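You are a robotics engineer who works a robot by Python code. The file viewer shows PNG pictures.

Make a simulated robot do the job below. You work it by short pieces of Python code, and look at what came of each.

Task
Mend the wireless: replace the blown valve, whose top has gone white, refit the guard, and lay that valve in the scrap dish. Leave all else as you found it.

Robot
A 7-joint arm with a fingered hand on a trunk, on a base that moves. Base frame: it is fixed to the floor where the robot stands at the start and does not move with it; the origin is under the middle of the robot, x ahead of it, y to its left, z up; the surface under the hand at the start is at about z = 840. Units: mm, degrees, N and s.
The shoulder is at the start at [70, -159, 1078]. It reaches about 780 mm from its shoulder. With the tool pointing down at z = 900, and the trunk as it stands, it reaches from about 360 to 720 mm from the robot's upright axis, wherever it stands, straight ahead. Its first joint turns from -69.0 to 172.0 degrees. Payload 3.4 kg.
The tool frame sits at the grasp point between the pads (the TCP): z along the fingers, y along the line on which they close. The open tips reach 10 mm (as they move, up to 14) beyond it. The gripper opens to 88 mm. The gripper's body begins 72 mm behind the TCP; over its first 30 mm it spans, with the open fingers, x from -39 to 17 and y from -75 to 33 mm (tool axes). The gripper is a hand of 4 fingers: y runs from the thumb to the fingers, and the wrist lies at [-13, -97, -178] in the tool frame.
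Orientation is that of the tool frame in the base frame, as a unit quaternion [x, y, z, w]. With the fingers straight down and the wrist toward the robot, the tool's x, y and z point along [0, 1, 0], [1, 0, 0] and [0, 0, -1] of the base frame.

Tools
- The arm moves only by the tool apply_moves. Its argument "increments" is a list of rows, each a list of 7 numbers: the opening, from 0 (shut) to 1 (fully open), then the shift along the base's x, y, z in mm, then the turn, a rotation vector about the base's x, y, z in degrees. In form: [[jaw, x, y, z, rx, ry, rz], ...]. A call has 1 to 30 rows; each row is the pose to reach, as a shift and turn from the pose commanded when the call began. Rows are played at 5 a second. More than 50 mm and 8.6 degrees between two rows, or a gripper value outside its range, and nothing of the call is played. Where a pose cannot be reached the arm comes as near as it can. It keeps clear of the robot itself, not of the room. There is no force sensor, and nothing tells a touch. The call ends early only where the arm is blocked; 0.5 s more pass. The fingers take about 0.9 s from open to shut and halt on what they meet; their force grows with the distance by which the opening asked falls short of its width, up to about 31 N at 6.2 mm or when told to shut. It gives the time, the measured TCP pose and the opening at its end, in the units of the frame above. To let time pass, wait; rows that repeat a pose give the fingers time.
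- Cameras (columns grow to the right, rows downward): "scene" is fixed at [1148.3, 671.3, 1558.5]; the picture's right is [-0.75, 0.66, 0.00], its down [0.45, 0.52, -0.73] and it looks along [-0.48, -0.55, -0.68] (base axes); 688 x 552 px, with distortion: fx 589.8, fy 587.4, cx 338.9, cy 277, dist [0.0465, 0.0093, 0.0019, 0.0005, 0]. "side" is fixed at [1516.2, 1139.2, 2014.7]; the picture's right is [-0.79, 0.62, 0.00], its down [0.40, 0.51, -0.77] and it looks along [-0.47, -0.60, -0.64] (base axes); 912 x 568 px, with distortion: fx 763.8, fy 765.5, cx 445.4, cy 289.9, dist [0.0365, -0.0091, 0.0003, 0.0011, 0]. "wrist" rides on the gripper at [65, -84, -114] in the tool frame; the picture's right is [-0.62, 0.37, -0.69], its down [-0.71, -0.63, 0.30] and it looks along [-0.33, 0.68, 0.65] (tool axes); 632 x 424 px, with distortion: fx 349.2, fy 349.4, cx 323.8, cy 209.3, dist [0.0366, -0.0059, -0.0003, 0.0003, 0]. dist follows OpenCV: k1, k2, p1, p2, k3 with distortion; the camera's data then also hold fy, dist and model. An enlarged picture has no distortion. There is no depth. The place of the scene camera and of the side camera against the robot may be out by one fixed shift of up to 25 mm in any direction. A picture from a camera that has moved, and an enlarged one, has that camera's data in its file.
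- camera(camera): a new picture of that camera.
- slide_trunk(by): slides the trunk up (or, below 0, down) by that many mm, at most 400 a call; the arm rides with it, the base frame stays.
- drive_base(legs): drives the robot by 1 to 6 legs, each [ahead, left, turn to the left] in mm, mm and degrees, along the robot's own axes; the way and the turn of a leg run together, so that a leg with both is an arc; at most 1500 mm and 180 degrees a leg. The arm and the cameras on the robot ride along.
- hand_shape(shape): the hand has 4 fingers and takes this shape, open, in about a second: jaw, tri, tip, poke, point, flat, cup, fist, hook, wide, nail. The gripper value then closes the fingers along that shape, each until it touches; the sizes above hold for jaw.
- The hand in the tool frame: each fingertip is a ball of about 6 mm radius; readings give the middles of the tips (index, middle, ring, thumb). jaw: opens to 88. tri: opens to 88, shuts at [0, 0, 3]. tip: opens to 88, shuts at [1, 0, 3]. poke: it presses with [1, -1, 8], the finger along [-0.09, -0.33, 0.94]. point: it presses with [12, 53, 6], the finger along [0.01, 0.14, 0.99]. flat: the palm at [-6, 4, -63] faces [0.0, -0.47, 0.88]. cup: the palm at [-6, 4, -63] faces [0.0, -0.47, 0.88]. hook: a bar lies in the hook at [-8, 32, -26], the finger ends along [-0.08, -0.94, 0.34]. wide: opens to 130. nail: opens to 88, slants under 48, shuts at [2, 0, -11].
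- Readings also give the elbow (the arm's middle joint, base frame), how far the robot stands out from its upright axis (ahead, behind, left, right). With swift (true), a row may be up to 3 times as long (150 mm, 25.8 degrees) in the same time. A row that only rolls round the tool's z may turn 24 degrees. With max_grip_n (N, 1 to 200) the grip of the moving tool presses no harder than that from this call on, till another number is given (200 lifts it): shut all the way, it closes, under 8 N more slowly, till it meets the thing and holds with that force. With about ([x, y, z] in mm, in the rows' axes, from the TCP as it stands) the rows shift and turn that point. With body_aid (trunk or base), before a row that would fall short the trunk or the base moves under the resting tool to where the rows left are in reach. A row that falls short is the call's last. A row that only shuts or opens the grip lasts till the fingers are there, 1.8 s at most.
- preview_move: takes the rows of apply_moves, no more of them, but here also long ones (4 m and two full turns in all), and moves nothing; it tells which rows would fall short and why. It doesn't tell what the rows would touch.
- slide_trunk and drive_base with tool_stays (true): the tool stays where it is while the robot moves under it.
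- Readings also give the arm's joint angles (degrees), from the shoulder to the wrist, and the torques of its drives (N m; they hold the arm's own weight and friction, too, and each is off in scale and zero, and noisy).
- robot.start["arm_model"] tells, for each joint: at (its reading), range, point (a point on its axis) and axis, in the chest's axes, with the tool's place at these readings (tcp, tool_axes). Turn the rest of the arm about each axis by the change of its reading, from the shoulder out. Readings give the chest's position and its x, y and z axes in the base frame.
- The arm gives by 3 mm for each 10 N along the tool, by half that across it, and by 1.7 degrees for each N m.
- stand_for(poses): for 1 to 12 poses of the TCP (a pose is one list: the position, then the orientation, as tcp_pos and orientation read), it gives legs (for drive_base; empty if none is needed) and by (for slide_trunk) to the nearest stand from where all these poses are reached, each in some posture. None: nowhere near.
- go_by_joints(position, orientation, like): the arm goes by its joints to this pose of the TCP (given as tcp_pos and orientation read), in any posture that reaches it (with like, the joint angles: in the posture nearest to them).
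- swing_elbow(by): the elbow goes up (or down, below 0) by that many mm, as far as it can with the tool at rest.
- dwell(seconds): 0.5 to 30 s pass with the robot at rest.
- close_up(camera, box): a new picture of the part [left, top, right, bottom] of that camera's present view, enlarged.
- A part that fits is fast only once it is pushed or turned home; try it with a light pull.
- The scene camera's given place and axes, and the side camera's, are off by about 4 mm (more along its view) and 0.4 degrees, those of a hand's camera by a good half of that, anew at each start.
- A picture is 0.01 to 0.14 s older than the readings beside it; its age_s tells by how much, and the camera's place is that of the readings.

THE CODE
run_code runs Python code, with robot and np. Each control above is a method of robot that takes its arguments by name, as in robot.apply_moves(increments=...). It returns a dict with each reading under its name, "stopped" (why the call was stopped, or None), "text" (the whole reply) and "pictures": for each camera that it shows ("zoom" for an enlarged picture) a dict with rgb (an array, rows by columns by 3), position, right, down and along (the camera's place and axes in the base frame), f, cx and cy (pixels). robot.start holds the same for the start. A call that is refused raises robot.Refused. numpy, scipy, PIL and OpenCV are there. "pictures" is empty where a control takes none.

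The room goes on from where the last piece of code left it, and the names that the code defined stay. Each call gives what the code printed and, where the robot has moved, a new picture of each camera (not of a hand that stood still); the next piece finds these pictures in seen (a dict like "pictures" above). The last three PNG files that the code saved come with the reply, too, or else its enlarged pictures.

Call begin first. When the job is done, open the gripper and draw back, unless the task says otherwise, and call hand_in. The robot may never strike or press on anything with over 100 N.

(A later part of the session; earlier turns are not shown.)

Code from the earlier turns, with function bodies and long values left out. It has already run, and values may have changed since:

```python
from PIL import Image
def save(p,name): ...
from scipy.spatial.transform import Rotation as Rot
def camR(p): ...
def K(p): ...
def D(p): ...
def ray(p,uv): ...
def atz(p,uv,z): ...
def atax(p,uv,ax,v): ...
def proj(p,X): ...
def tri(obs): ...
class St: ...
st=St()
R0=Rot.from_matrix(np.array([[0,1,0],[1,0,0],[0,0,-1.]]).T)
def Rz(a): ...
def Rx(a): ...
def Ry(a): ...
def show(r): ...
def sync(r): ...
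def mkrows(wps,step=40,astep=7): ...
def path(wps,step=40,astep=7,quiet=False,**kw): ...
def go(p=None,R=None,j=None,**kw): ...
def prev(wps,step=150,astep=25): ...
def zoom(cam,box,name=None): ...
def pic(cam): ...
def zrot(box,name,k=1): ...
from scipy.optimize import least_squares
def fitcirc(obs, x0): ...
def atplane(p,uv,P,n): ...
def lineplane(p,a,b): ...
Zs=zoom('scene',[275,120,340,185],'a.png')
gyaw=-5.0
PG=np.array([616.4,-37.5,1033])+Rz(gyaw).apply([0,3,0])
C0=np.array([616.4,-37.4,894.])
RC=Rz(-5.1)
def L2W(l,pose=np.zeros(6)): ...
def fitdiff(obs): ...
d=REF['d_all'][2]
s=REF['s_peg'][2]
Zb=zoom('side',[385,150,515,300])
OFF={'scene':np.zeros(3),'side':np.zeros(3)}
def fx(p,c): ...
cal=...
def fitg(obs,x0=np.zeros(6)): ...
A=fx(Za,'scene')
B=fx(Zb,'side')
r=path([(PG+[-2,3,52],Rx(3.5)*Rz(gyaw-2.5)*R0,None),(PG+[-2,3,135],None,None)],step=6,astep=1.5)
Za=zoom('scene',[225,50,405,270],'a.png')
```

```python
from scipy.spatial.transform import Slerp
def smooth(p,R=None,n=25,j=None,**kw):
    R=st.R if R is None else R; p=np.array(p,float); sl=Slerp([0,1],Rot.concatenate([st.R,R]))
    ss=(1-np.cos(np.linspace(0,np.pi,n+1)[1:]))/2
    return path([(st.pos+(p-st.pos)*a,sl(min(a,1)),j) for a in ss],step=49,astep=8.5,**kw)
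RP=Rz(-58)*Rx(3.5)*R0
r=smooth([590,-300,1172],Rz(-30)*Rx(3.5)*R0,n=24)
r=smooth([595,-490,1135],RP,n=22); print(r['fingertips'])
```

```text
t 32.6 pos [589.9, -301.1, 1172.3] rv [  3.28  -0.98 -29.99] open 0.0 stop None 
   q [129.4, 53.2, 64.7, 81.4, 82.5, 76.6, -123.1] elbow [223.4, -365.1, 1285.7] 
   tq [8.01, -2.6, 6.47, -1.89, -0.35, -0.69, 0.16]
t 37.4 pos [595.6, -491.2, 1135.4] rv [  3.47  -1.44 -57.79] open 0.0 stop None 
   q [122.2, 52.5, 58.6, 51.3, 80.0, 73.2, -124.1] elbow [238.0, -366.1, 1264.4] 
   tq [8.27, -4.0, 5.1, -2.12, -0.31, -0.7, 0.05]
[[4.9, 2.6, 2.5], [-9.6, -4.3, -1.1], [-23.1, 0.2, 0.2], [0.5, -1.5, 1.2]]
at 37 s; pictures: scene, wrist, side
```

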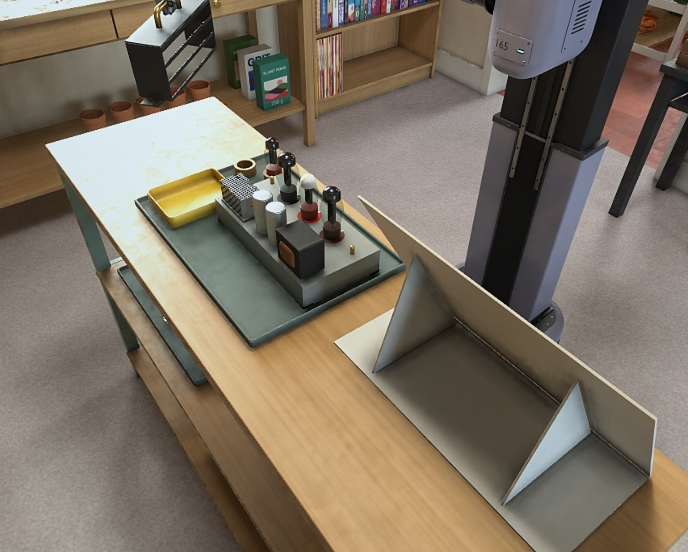

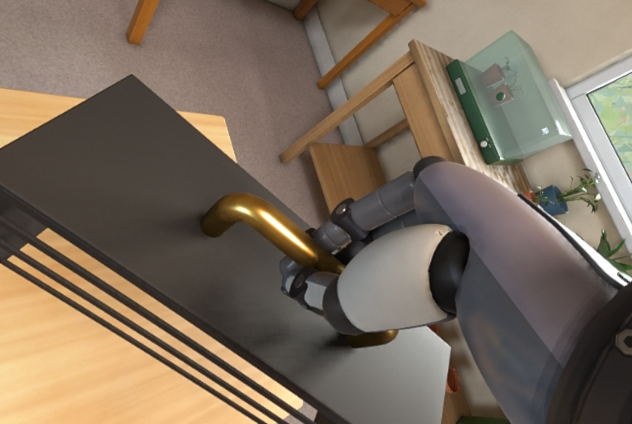

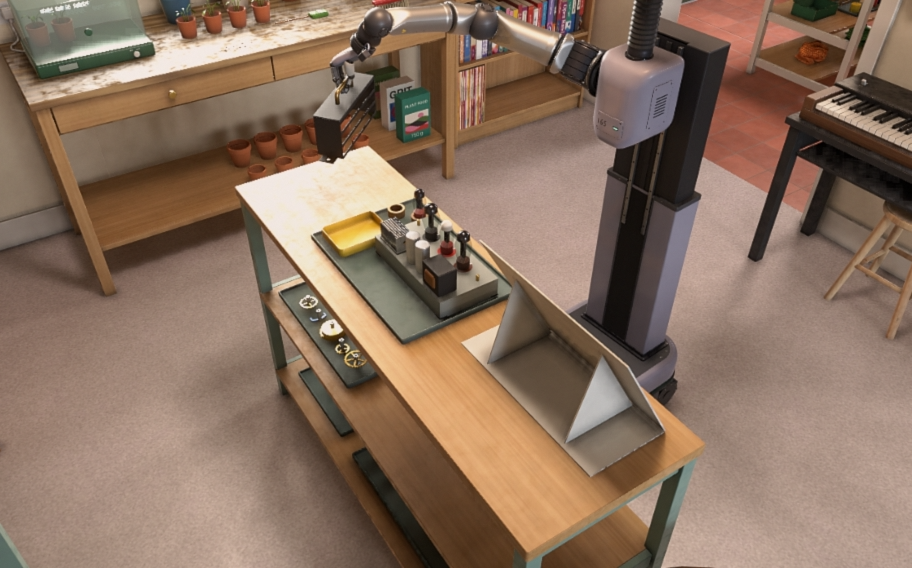

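```python
r=smooth([600,-492,992],Rz(-58)*Rx(4.5)*R0,n=18)
zoom('scene',[110,20,270,180],'a.png');
```

```text
t 42.0 pos [598.9, -492.2, 991.8] rv [  4.32  -1.95 -58.14] open 0.0 stop None 
   q [109.3, 56.8, 53.8, 59.1, 76.5, 57.3, -110.4] elbow [238.8, -377.7, 1217.2] 
   tq [8.84, -2.83, 5.36, -2.28, -0.33, -0.42, 0.17]
at 42 s; pictures: scene, wrist, side, a.png
```

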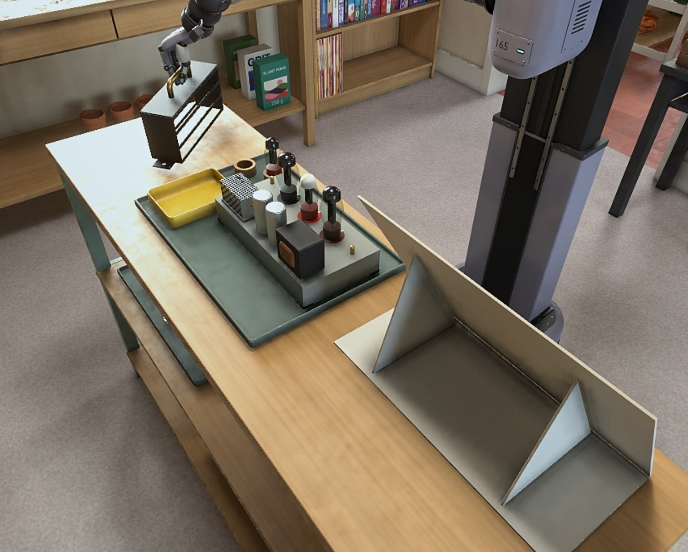

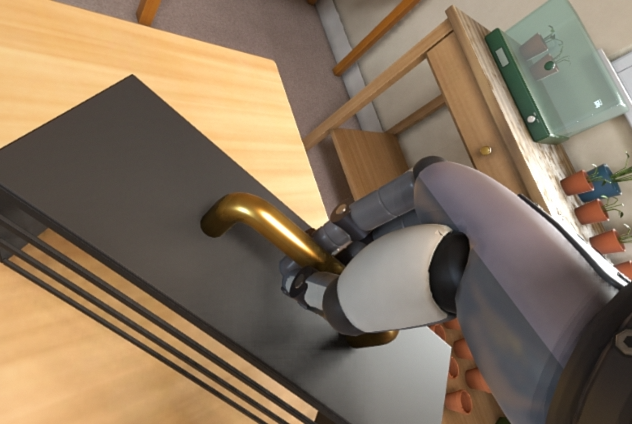

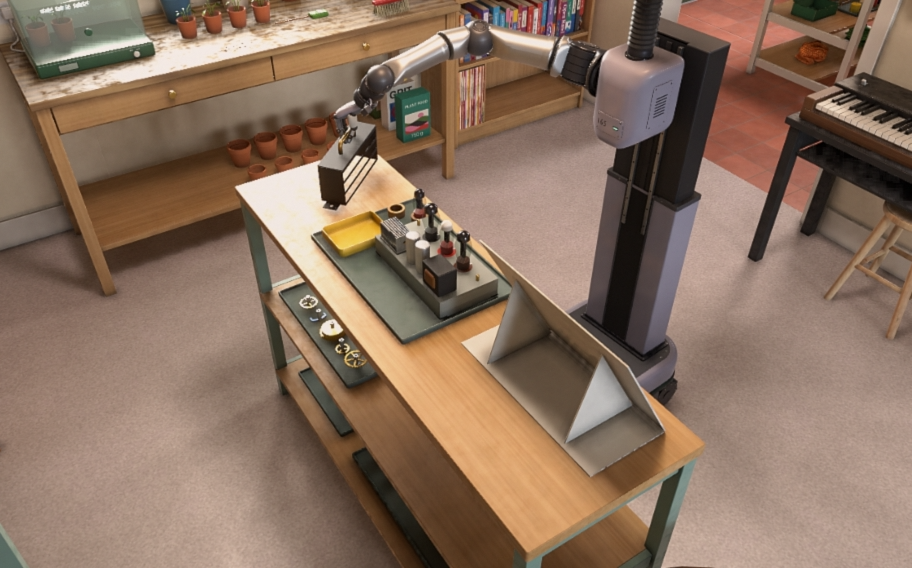

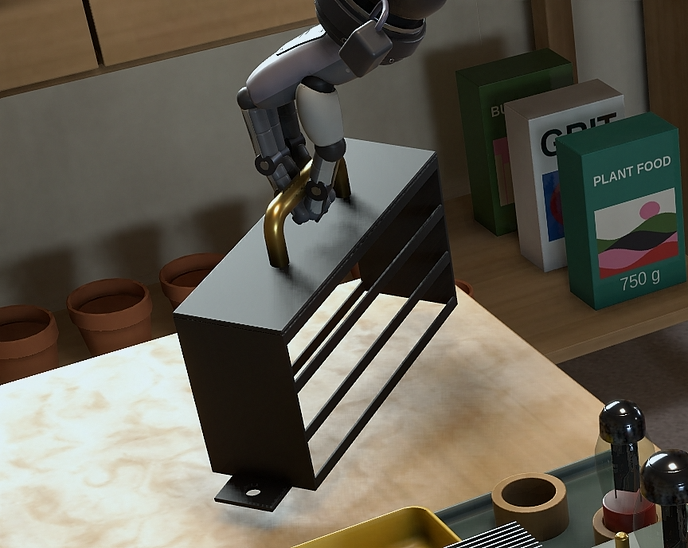

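```python
r=go([600,-492,972],step=2.5)
zoom('scene',[110,20,270,180],'a.png')
r=path([(None,None,0.1),(None,None,0.2),(None,None,0.3),(None,None,0.45),(None,None,0.6),(None,None,0.6)])
zoom('scene',[110,20,270,180],'b.png');
```

```text
t 44.0 pos [600.0, -492.8, 972.5] rv [  4.4   -2.03 -58.14] open 0.0 stop None 
   q [106.9, 56.4, 53.3, 58.6, 76.4, 54.9, -109.0] elbow [239.1, -377.5, 1212.8] 
   tq [8.08, -2.1, 5.04, -2.44, -0.27, -0.52, 0.13]
t 47.1 pos [600.6, -492.2, 972.0] rv [  4.32  -2.12 -58.14] open 51.5 stop None 
   q [106.8, 56.2, 53.3, 58.3, 76.5, 54.9, -109.0] elbow [243.6, -381.5, 1209.7] 
   tq [7.39, -1.89, 4.35, -2.05, -0.14, -0.3, 0.09]
at 47 s; pictures: scene, wrist, side, a.png, b.png
```

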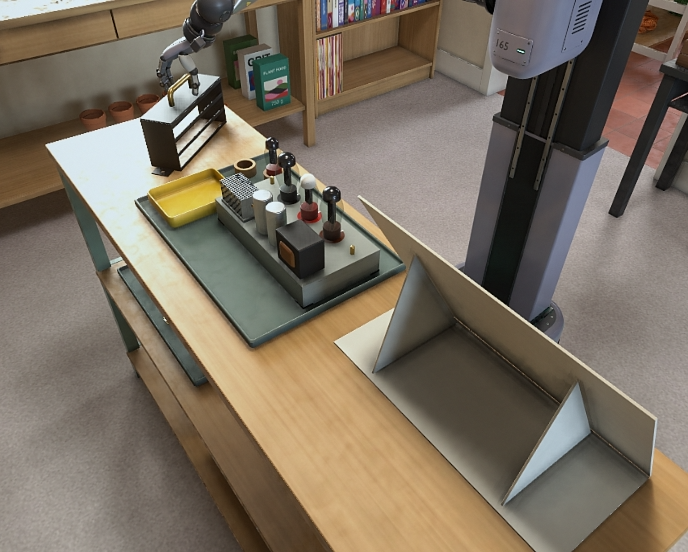

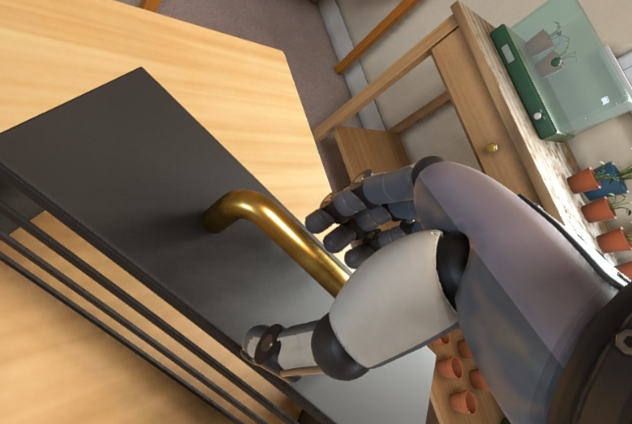

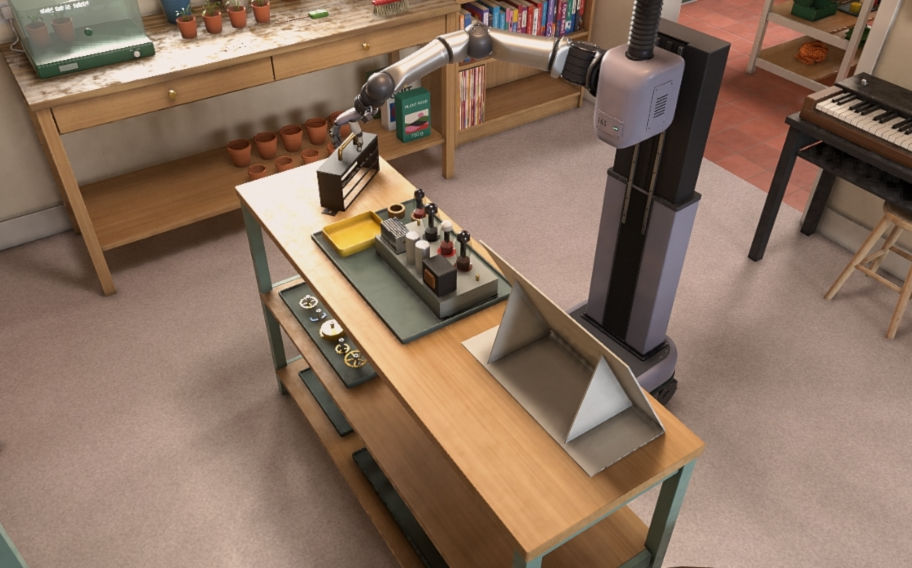

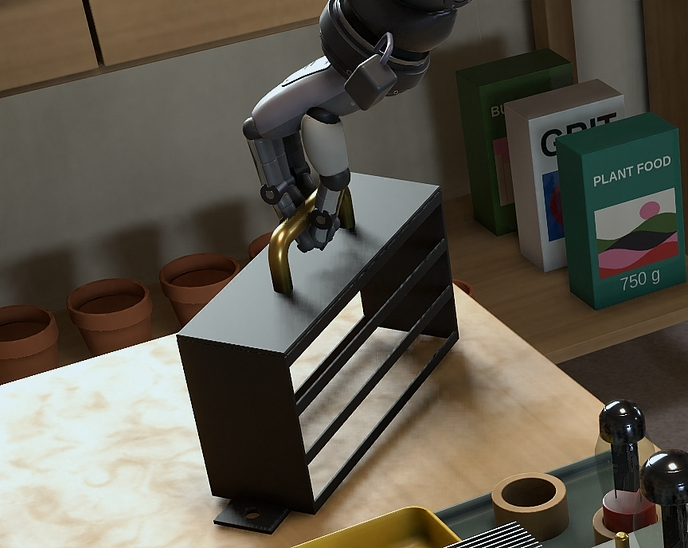

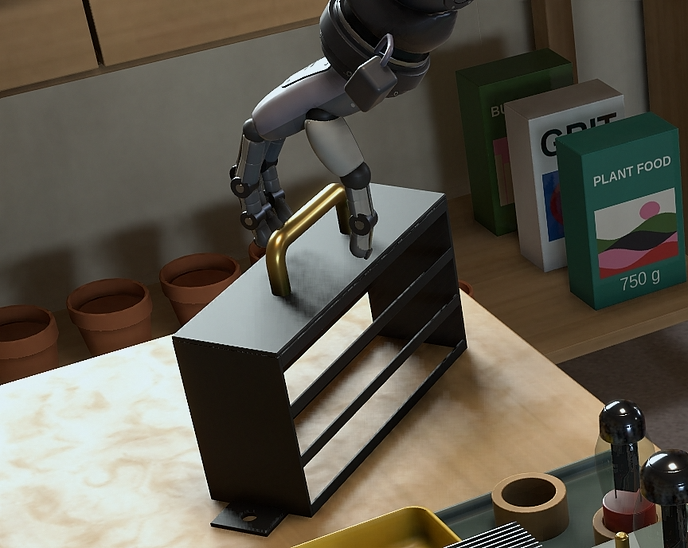

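```python
W11=seen['wrist']
r=go([600,-492,1070],step=20)
W12=pic('wrist')
r=path([([570,-300,1100],Rz(-30)*R0,1.0),([560,-80,1070],Rz(10)*R0,None)])
W13=pic('wrist')
VC=np.array([616.4,-37.4,894])
c=proj(W13,VC+[0,0,45]); Z13=zoom('wrist',[c[0]-105,c[1]-70,c[0]+105,c[1]+70],'a.png')
ZS_old=zoom('scene',[280,165,345,230],'b.png'); ZD_old=zoom('side',[420,210,480,262],'c.png')
```

```text
t 48.8 pos [598.6, -492.5, 1071.1] rv [  4.32  -1.95 -58.14] open 51.7 stop None 
   q [116.1, 56.3, 58.5, 57.0, 77.2, 66.8, -117.3] elbow [233.5, -375.1, 1243.3] 
   tq [7.12, -2.52, 4.62, -1.69, -0.24, -0.29, 0.12]
t 51.5 pos [559.9, -81.9, 1072.8] rv [0.   0.   9.98] open 87.6 stop None 
   q [118.8, 42.5, 66.9, 102.1, 80.3, 58.5, -125.7] elbow [272.1, -328.7, 1275.8] 
   tq [7.17, -0.64, 6.1, -2.11, -0.08, -0.44, 0.05]
at 51 s; pictures: scene, wrist, side, a.png, b.png, c.png
```

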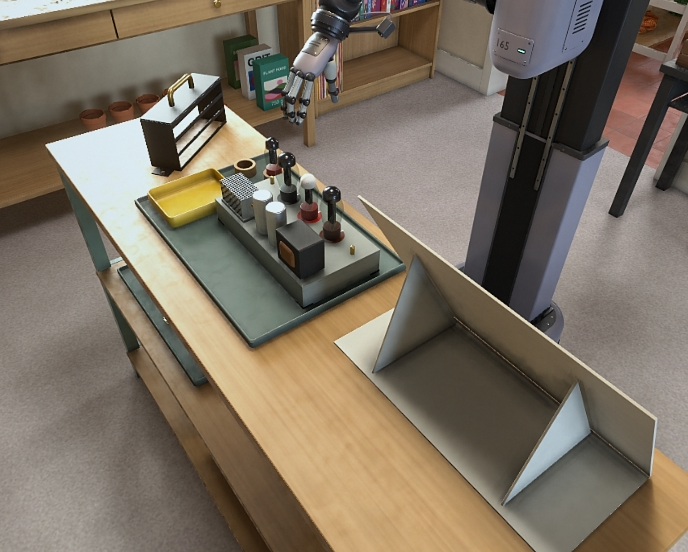

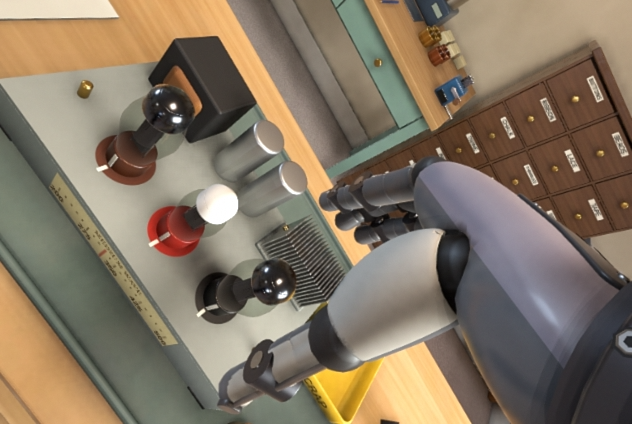

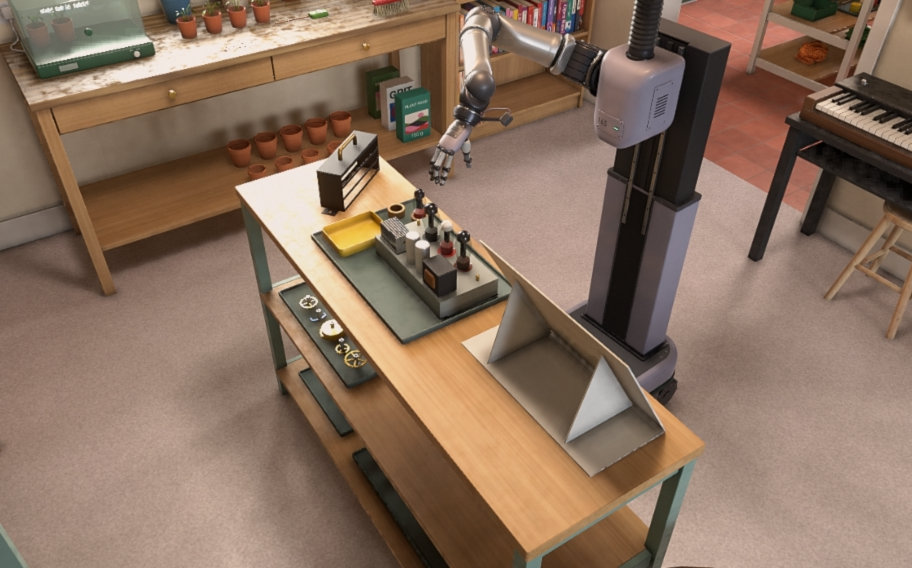

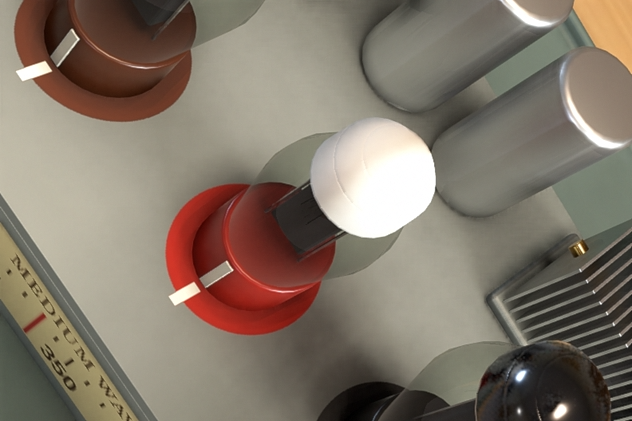

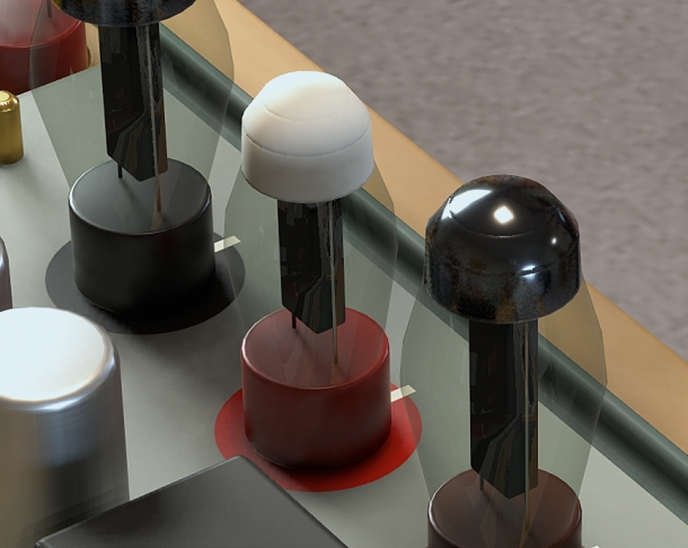

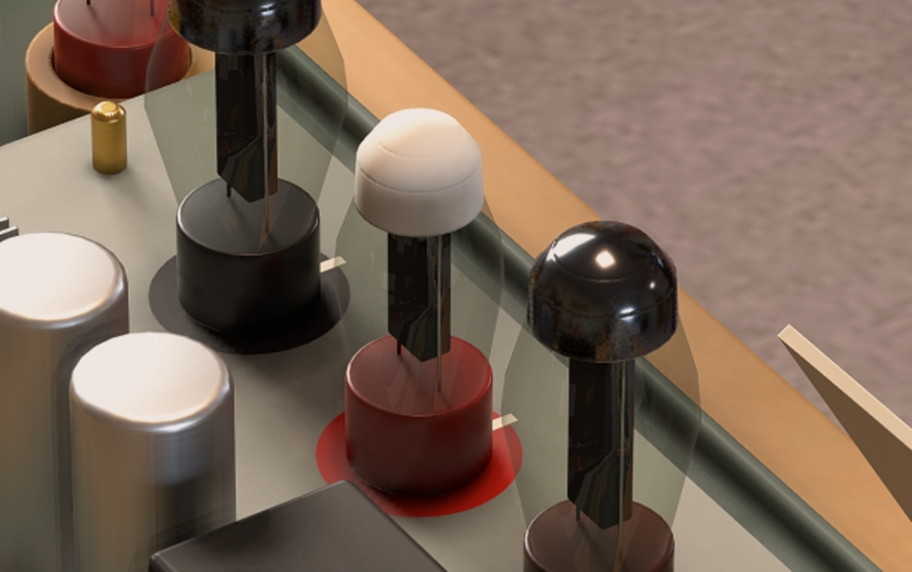

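```python
r=go([575,-15,1050],Rz(-25)*R0)
W14=pic('wrist')
c=proj(W14,VC+[0,0,45]); Z14=zoom('wrist',[c[0]-105,c[1]-70,c[0]+105,c[1]+70],'a.png')
print(ZS_old['f'],np.linalg.norm(ZS_old['position']-VC)/ZS_old['f'])
print('socket disc',fitcirc([(Z13,[(166,245),(232,184),(255,335),(315,300),(195,310)])],[616,-37,894,23]))
```

```text
t 53.7 pos [575.1, -14.3, 1051.0] rv [  0.33   0.   -25.16] open 87.6 stop None 
   q [116.5, 18.6, 64.7, 88.5, 78.2, 76.4, -84.3] elbow [321.2, -221.1, 1287.5] 
   tq [8.01, 0.6, 4.82, -2.64, -0.28, -0.17, 0.04]
4958.4 0.22337448415906003
socket disc (array([ 464.5,  -32.8, 1186.5,    0. ]), np.float64(6.542886223013017e-07))
at 54 s; pictures: scene, wrist, side, a.png
```

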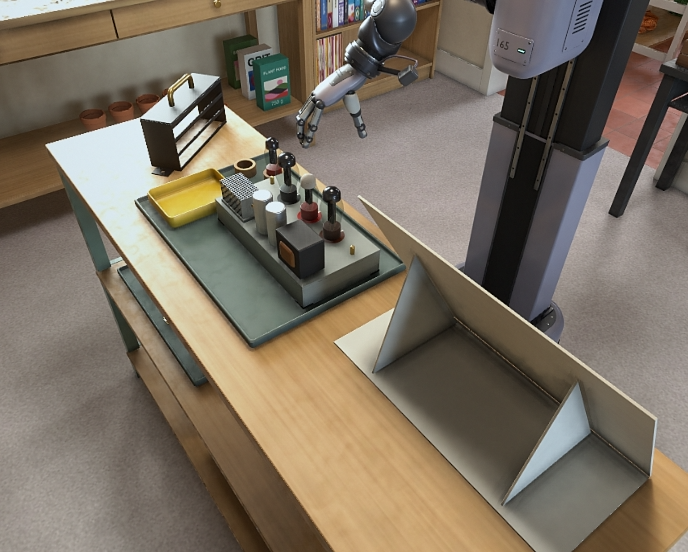

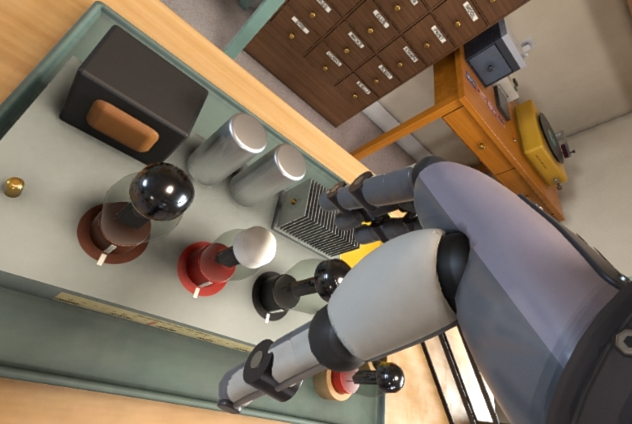

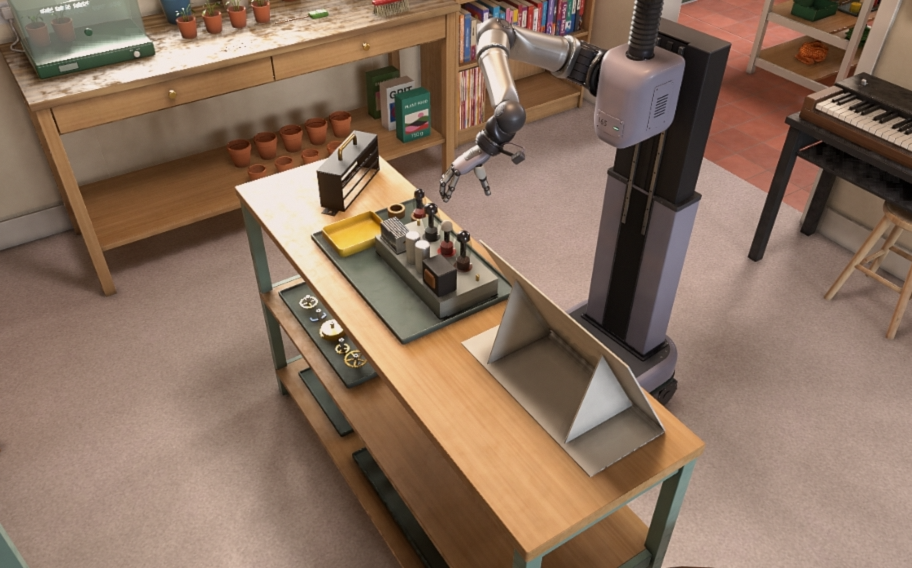

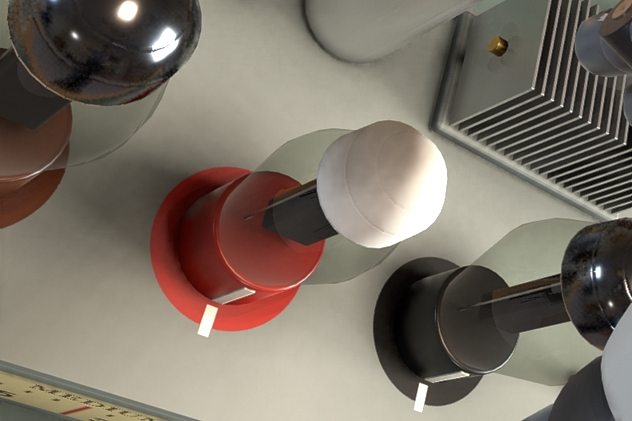

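```python
from PIL import ImageDraw
def fitc2(p,uvs,z,x0=(616,-37,23)):
    P=np.array([atz(p,uv,z)[:2] for uv in uvs]); so=least_squares(lambda x:np.linalg.norm(P-x[:2],axis=1)-x[2],x0); return so.x,np.abs(so.fun).max()
print(fitc2(Z13,[(166,245),(232,184),(255,335),(315,300),(195,310)],894.5))
print(fitc2(Z14,[(150,245),(222,167),(232,331),(290,303),(170,300)],894.5))
print(fitc2(fx(ZS_old,'scene'),[(215,428),(422,428),(318,491),(240,388)],894.5))
print('mark tip',tri([(Z13,(172,301)),(Z14,(203,335))]),tri([(Z13,(172,301)),(Z14,(203,335)),(fx(ZS_old,'scene'),(414,389))]))
print('dome',tri([(Z13,(374,177)),(Z14,(383,184))]))
prof=[(0.5,16.2),(23,16.2),(53,18.7),(71,14),(82,14),(89,10),(93,2)]
def overlay(p,base,R=Rot.identity(),name='a.png',prof=prof,sc=1.5,extra=[]):
    im=Image.fromarray(p['rgb']); im=im.resize((int(im.width*sc),int(im.height*sc)),Image.LANCZOS); dr=ImageDraw.Draw(im)
    a=np.linspace(0,2*np.pi,60)
    for h,r_ in prof:
        P=np.array(base)+R.apply(np.c_[r_*np.cos(a),r_*np.sin(a),h+0*a]); uv=(proj(p,P)+0.5)*sc-0.5; dr.line([tuple(x) for x in uv],fill=(0,255,0),width=1)
    for P in extra:
        u,v=(proj(p,P)+0.5)*sc-0.5; dr.ellipse([u-2,v-2,u+2,v+2],fill=(0,255,255))
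    im.save(name)
overlay(Z13,VC,name='a.png');overlay(Z14,VC,name='b.png');overlay(fx(ZS_old,'scene'),VC,name='c.png')
```

```text
(array([617.65, -38.4 ,  22.52]), np.float64(0.4317439755063113))
(array([616.73, -38.34,  22.46]), np.float64(0.16178677152094068))
(array([617.3 , -36.52,  22.52]), np.float64(0.0822220554727906))
mark tip (array([592.17, -36.08, 894.86]), [0.17, 0.17]) (array([592.25, -35.83, 893.54]), [0.69, 0.65, 1.19])
dome (array([616.76, -38.08, 967.97]), [0.17, 0.17])
at 54 s; pictures: a.png, b.png, c.png
```

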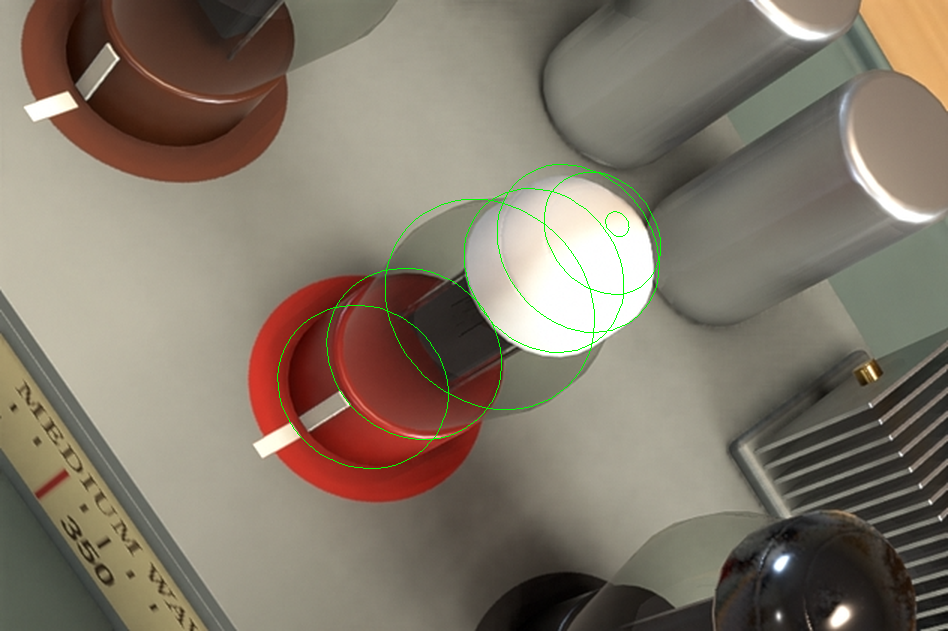

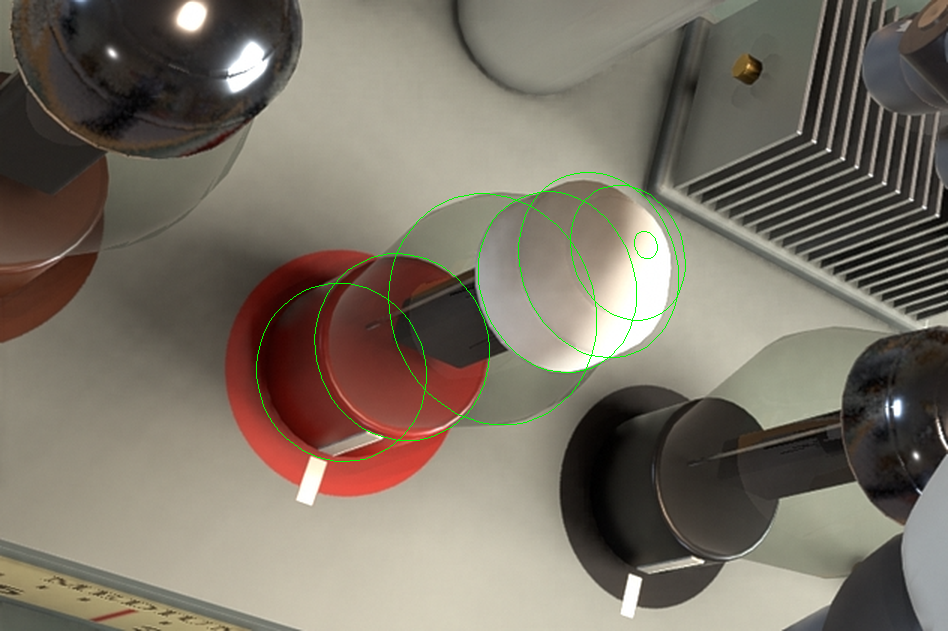

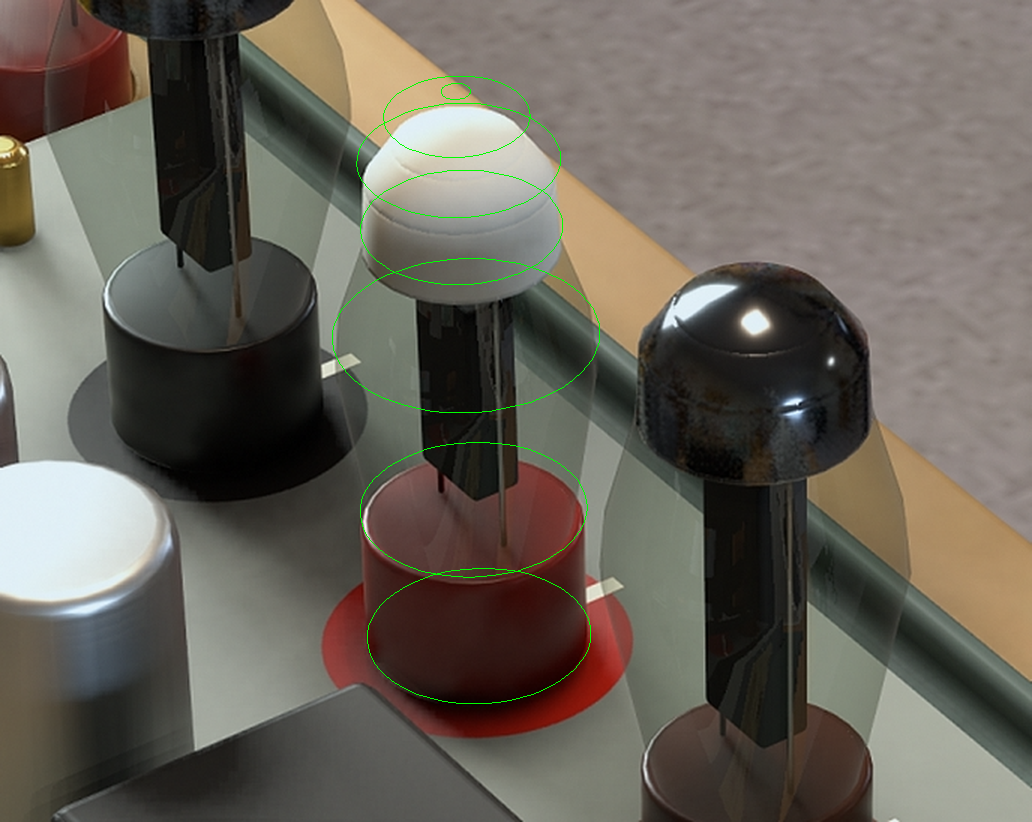

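```python
VC=np.array([617.0,-38.2,894.5]); prof=[(0.3,16),(22,16),(52,18.5),(70,14),(79,13.5),(86,9),(89,1)]
r=go([617,-38.2,1040],Rz(-5)*R0)
r=robot.hand_shape(shape='tri'); print(r['fingertips'],r['opening']); st.jaw=1
for j in (0.38,0.7):
    r=path([(None,None,j)]*2,quiet=True); print(j,r['opening'],r['fingertips'])
    if j<0.5: zoom('scene',[255,85,355,165],'a.png'); save(pic('wrist'),'b.png')
```

```text
t 55.5 pos [615.9, -39.3, 1039.6] rv [ 0.08  0.08 -5.11] open 87.6 stop None 
   q [112.6, 24.5, 64.7, 83.5, 77.3, 61.0, -110.0] elbow [318.8, -249.7, 1269.6] 
   tq [9.0, -0.47, 5.2, -2.06, -0.21, -0.23, 0.13]
[[7.3, 47.8, 2.9], [-7.6, 49.4, 3.6], [-21.2, -6.0, -42.4], [0.5, -49.5, 0.9]] 86.3
0.38 32.6 [[6.4, 21.7, 3.7], [-7.8, 21.8, 2.7], [-20.9, -6.6, -45.7], [-0.4, -23.2, 1.9]]
0.7 60.3 [[7.6, 36.3, 2.4], [-8.4, 36.5, 3.8], [-20.9, -6.6, -45.7], [-0.1, -38.0, 1.9]]
at 59 s; pictures: scene, wrist, side, a.png, b.png
```

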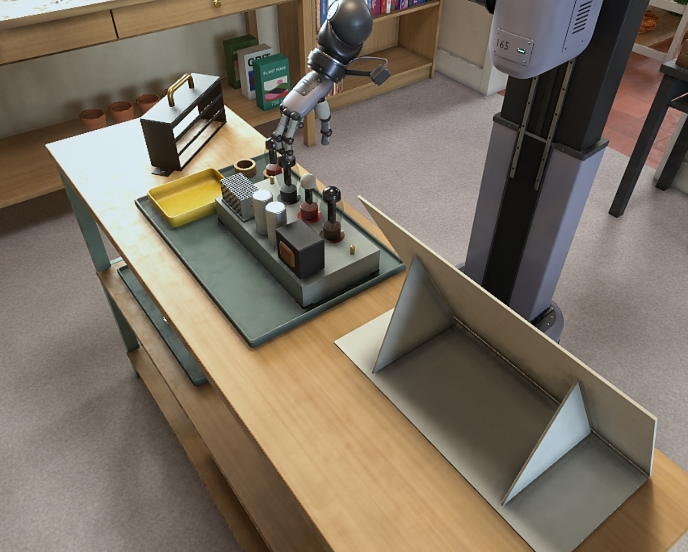

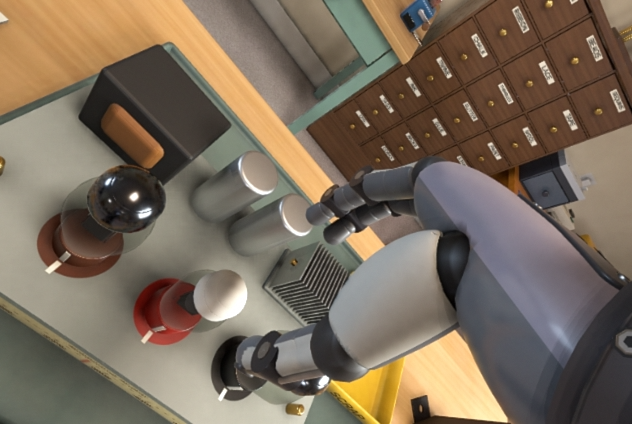

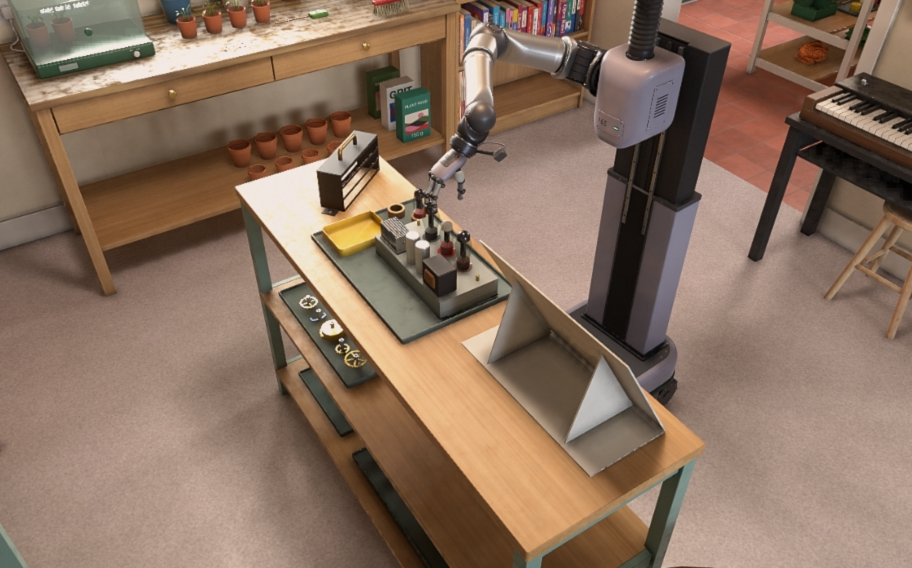

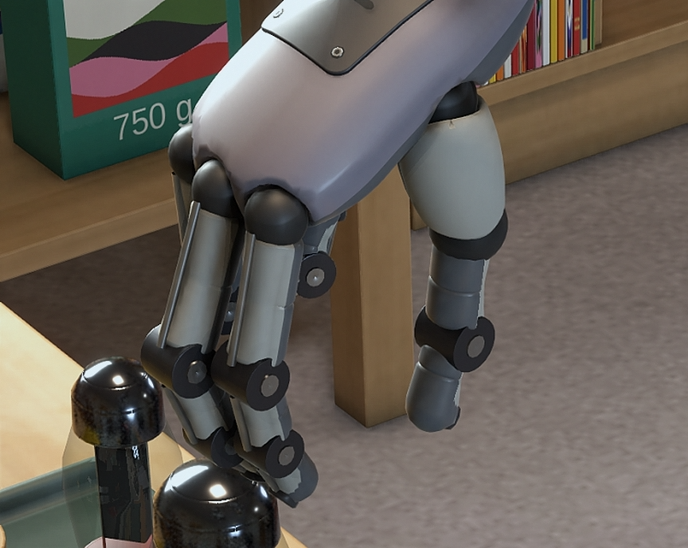

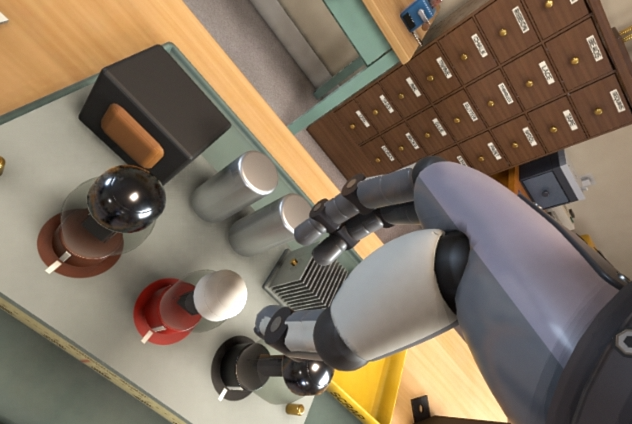

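```python
W15=seen['wrist']; c=proj(W15,VC+[0,0,45]); Z15=zoom('wrist',[c[0]-105,c[1]-70,c[0]+105,c[1]+70]); overlay(Z15,VC,name='a.png',prof=prof)
PV=np.array([617.3,-38.2,946.5]); RV=Rz(-5)*R0
r=go(PV,RV,0.7,step=10)
W16=pic('wrist'); BW=[190,200,370,340]; Z16=zoom('wrist',BW); overlay(Z16,VC,name='b.png',prof=prof)
zoom('scene',[265,135,365,230],'c.png');
```

```text
t 62.5 pos [617.0, -38.0, 946.0] rv [ 0.08  0.08 -5.11] open 60.3 stop None 
   q [103.8, 22.9, 60.2, 82.7, 67.5, 53.9, -101.9] elbow [331.8, -244.8, 1225.1] 
   tq [8.7, 0.34, 5.12, -2.1, -0.1, -0.3, 0.05]
at 62 s; pictures: scene, wrist, side, a.png, b.png, c.png
```

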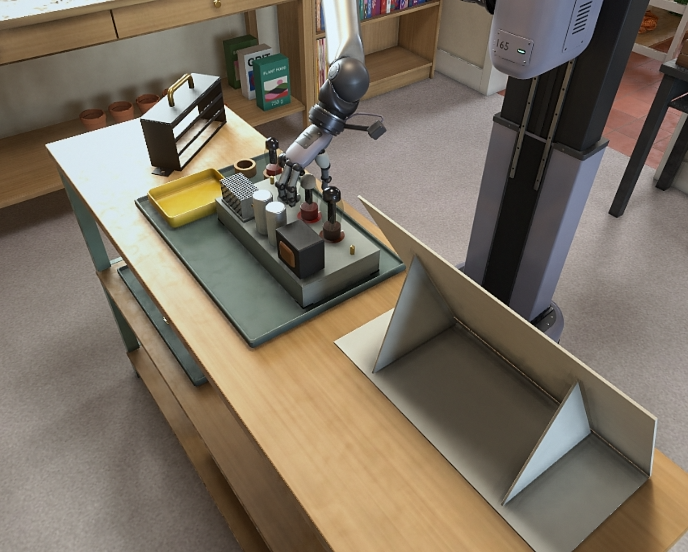

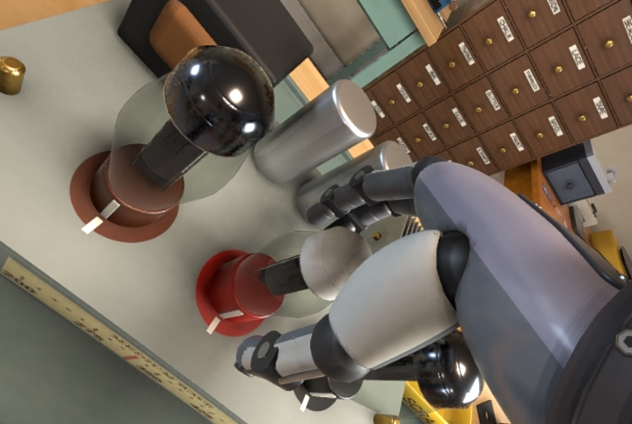

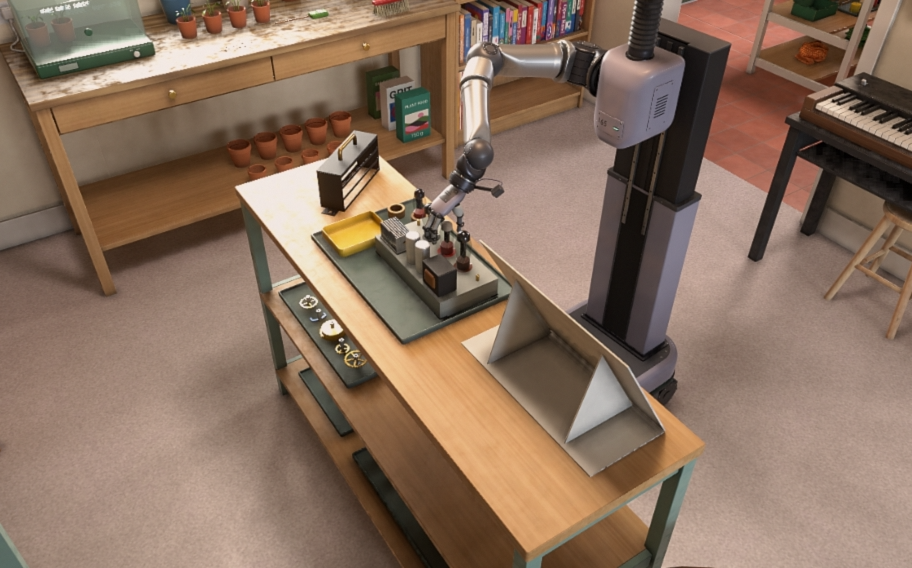

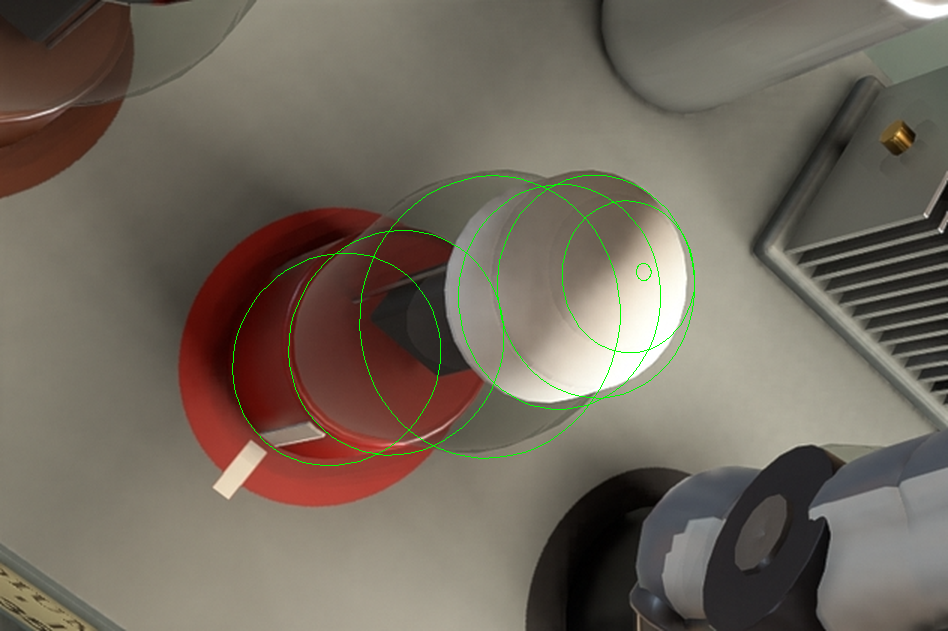

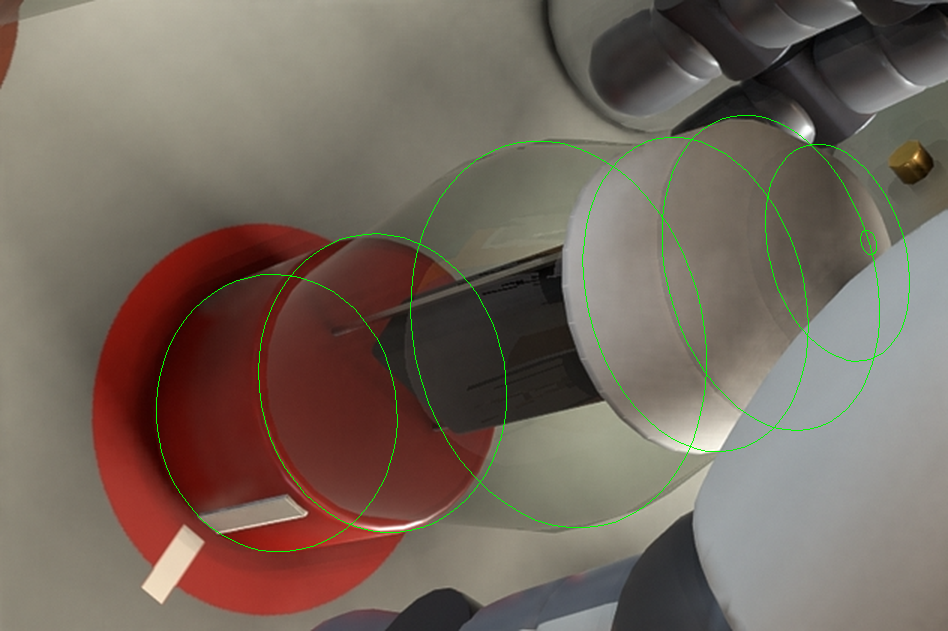

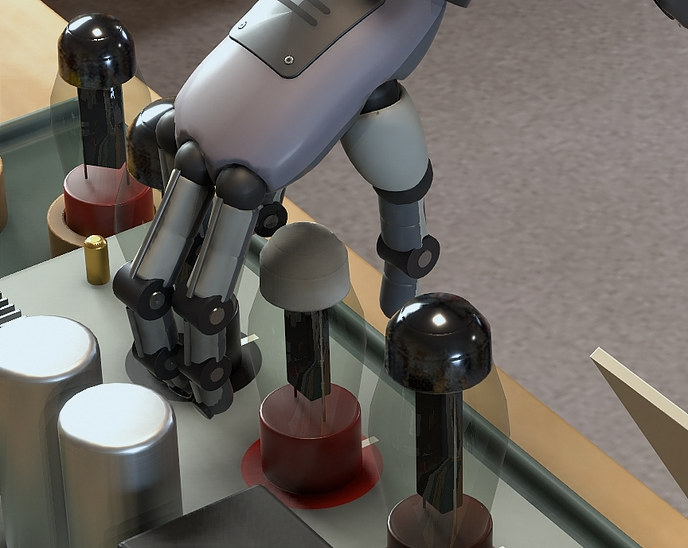

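```python
BS=[290,185,330,228]
ZSb_old=zoom('scene',BS); BD=[430,228,465,258]; ZDb_old=zoom('side',BD)
BWb=[185,235,305,345]; ZWb_old=zoom('wrist',BWb)
r=go(j=0.5); print(r['fingertips'])
r=go(j=0.0,max_grip_n=18); print(r['fingertips'])
Z17=zoom('wrist',BW,'a.png'); zoom('scene',[265,135,365,230],'b.png'); ZWb_old2=zoom('wrist',BWb);
```

```text
t 63.7 pos [617.0, -38.2, 946.1] rv [-0.08  0.08 -5.11] open 42.1 stop None 
   q [103.8, 22.9, 60.2, 82.7, 67.5, 53.9, -101.9] elbow [331.8, -244.8, 1225.1] 
   tq [8.96, 0.02, 5.19, -2.02, -0.08, -0.25, 0.05]
[[6.3, 26.7, 2.8], [-7.5, 26.6, 3.3], [-21.3, -6.3, -47.0], [-0.2, -26.9, 1.5]]
t 64.9 pos [616.7, -37.9, 945.8] rv [-0.08  0.08 -5.11] open 28.9 stop None 
   q [103.8, 22.9, 60.2, 82.8, 67.5, 54.0, -101.8] elbow [331.8, -244.8, 1225.1] 
   tq [9.04, 0.22, 5.35, -1.8, -0.3, -0.31, 0.17]
[[7.2, 21.5, 2.6], [-8.3, 17.8, 3.2], [-20.8, -6.2, -48.6], [0.3, -22.0, 2.2]]
at 65 s; pictures: scene, wrist, side, a.png, b.png
```

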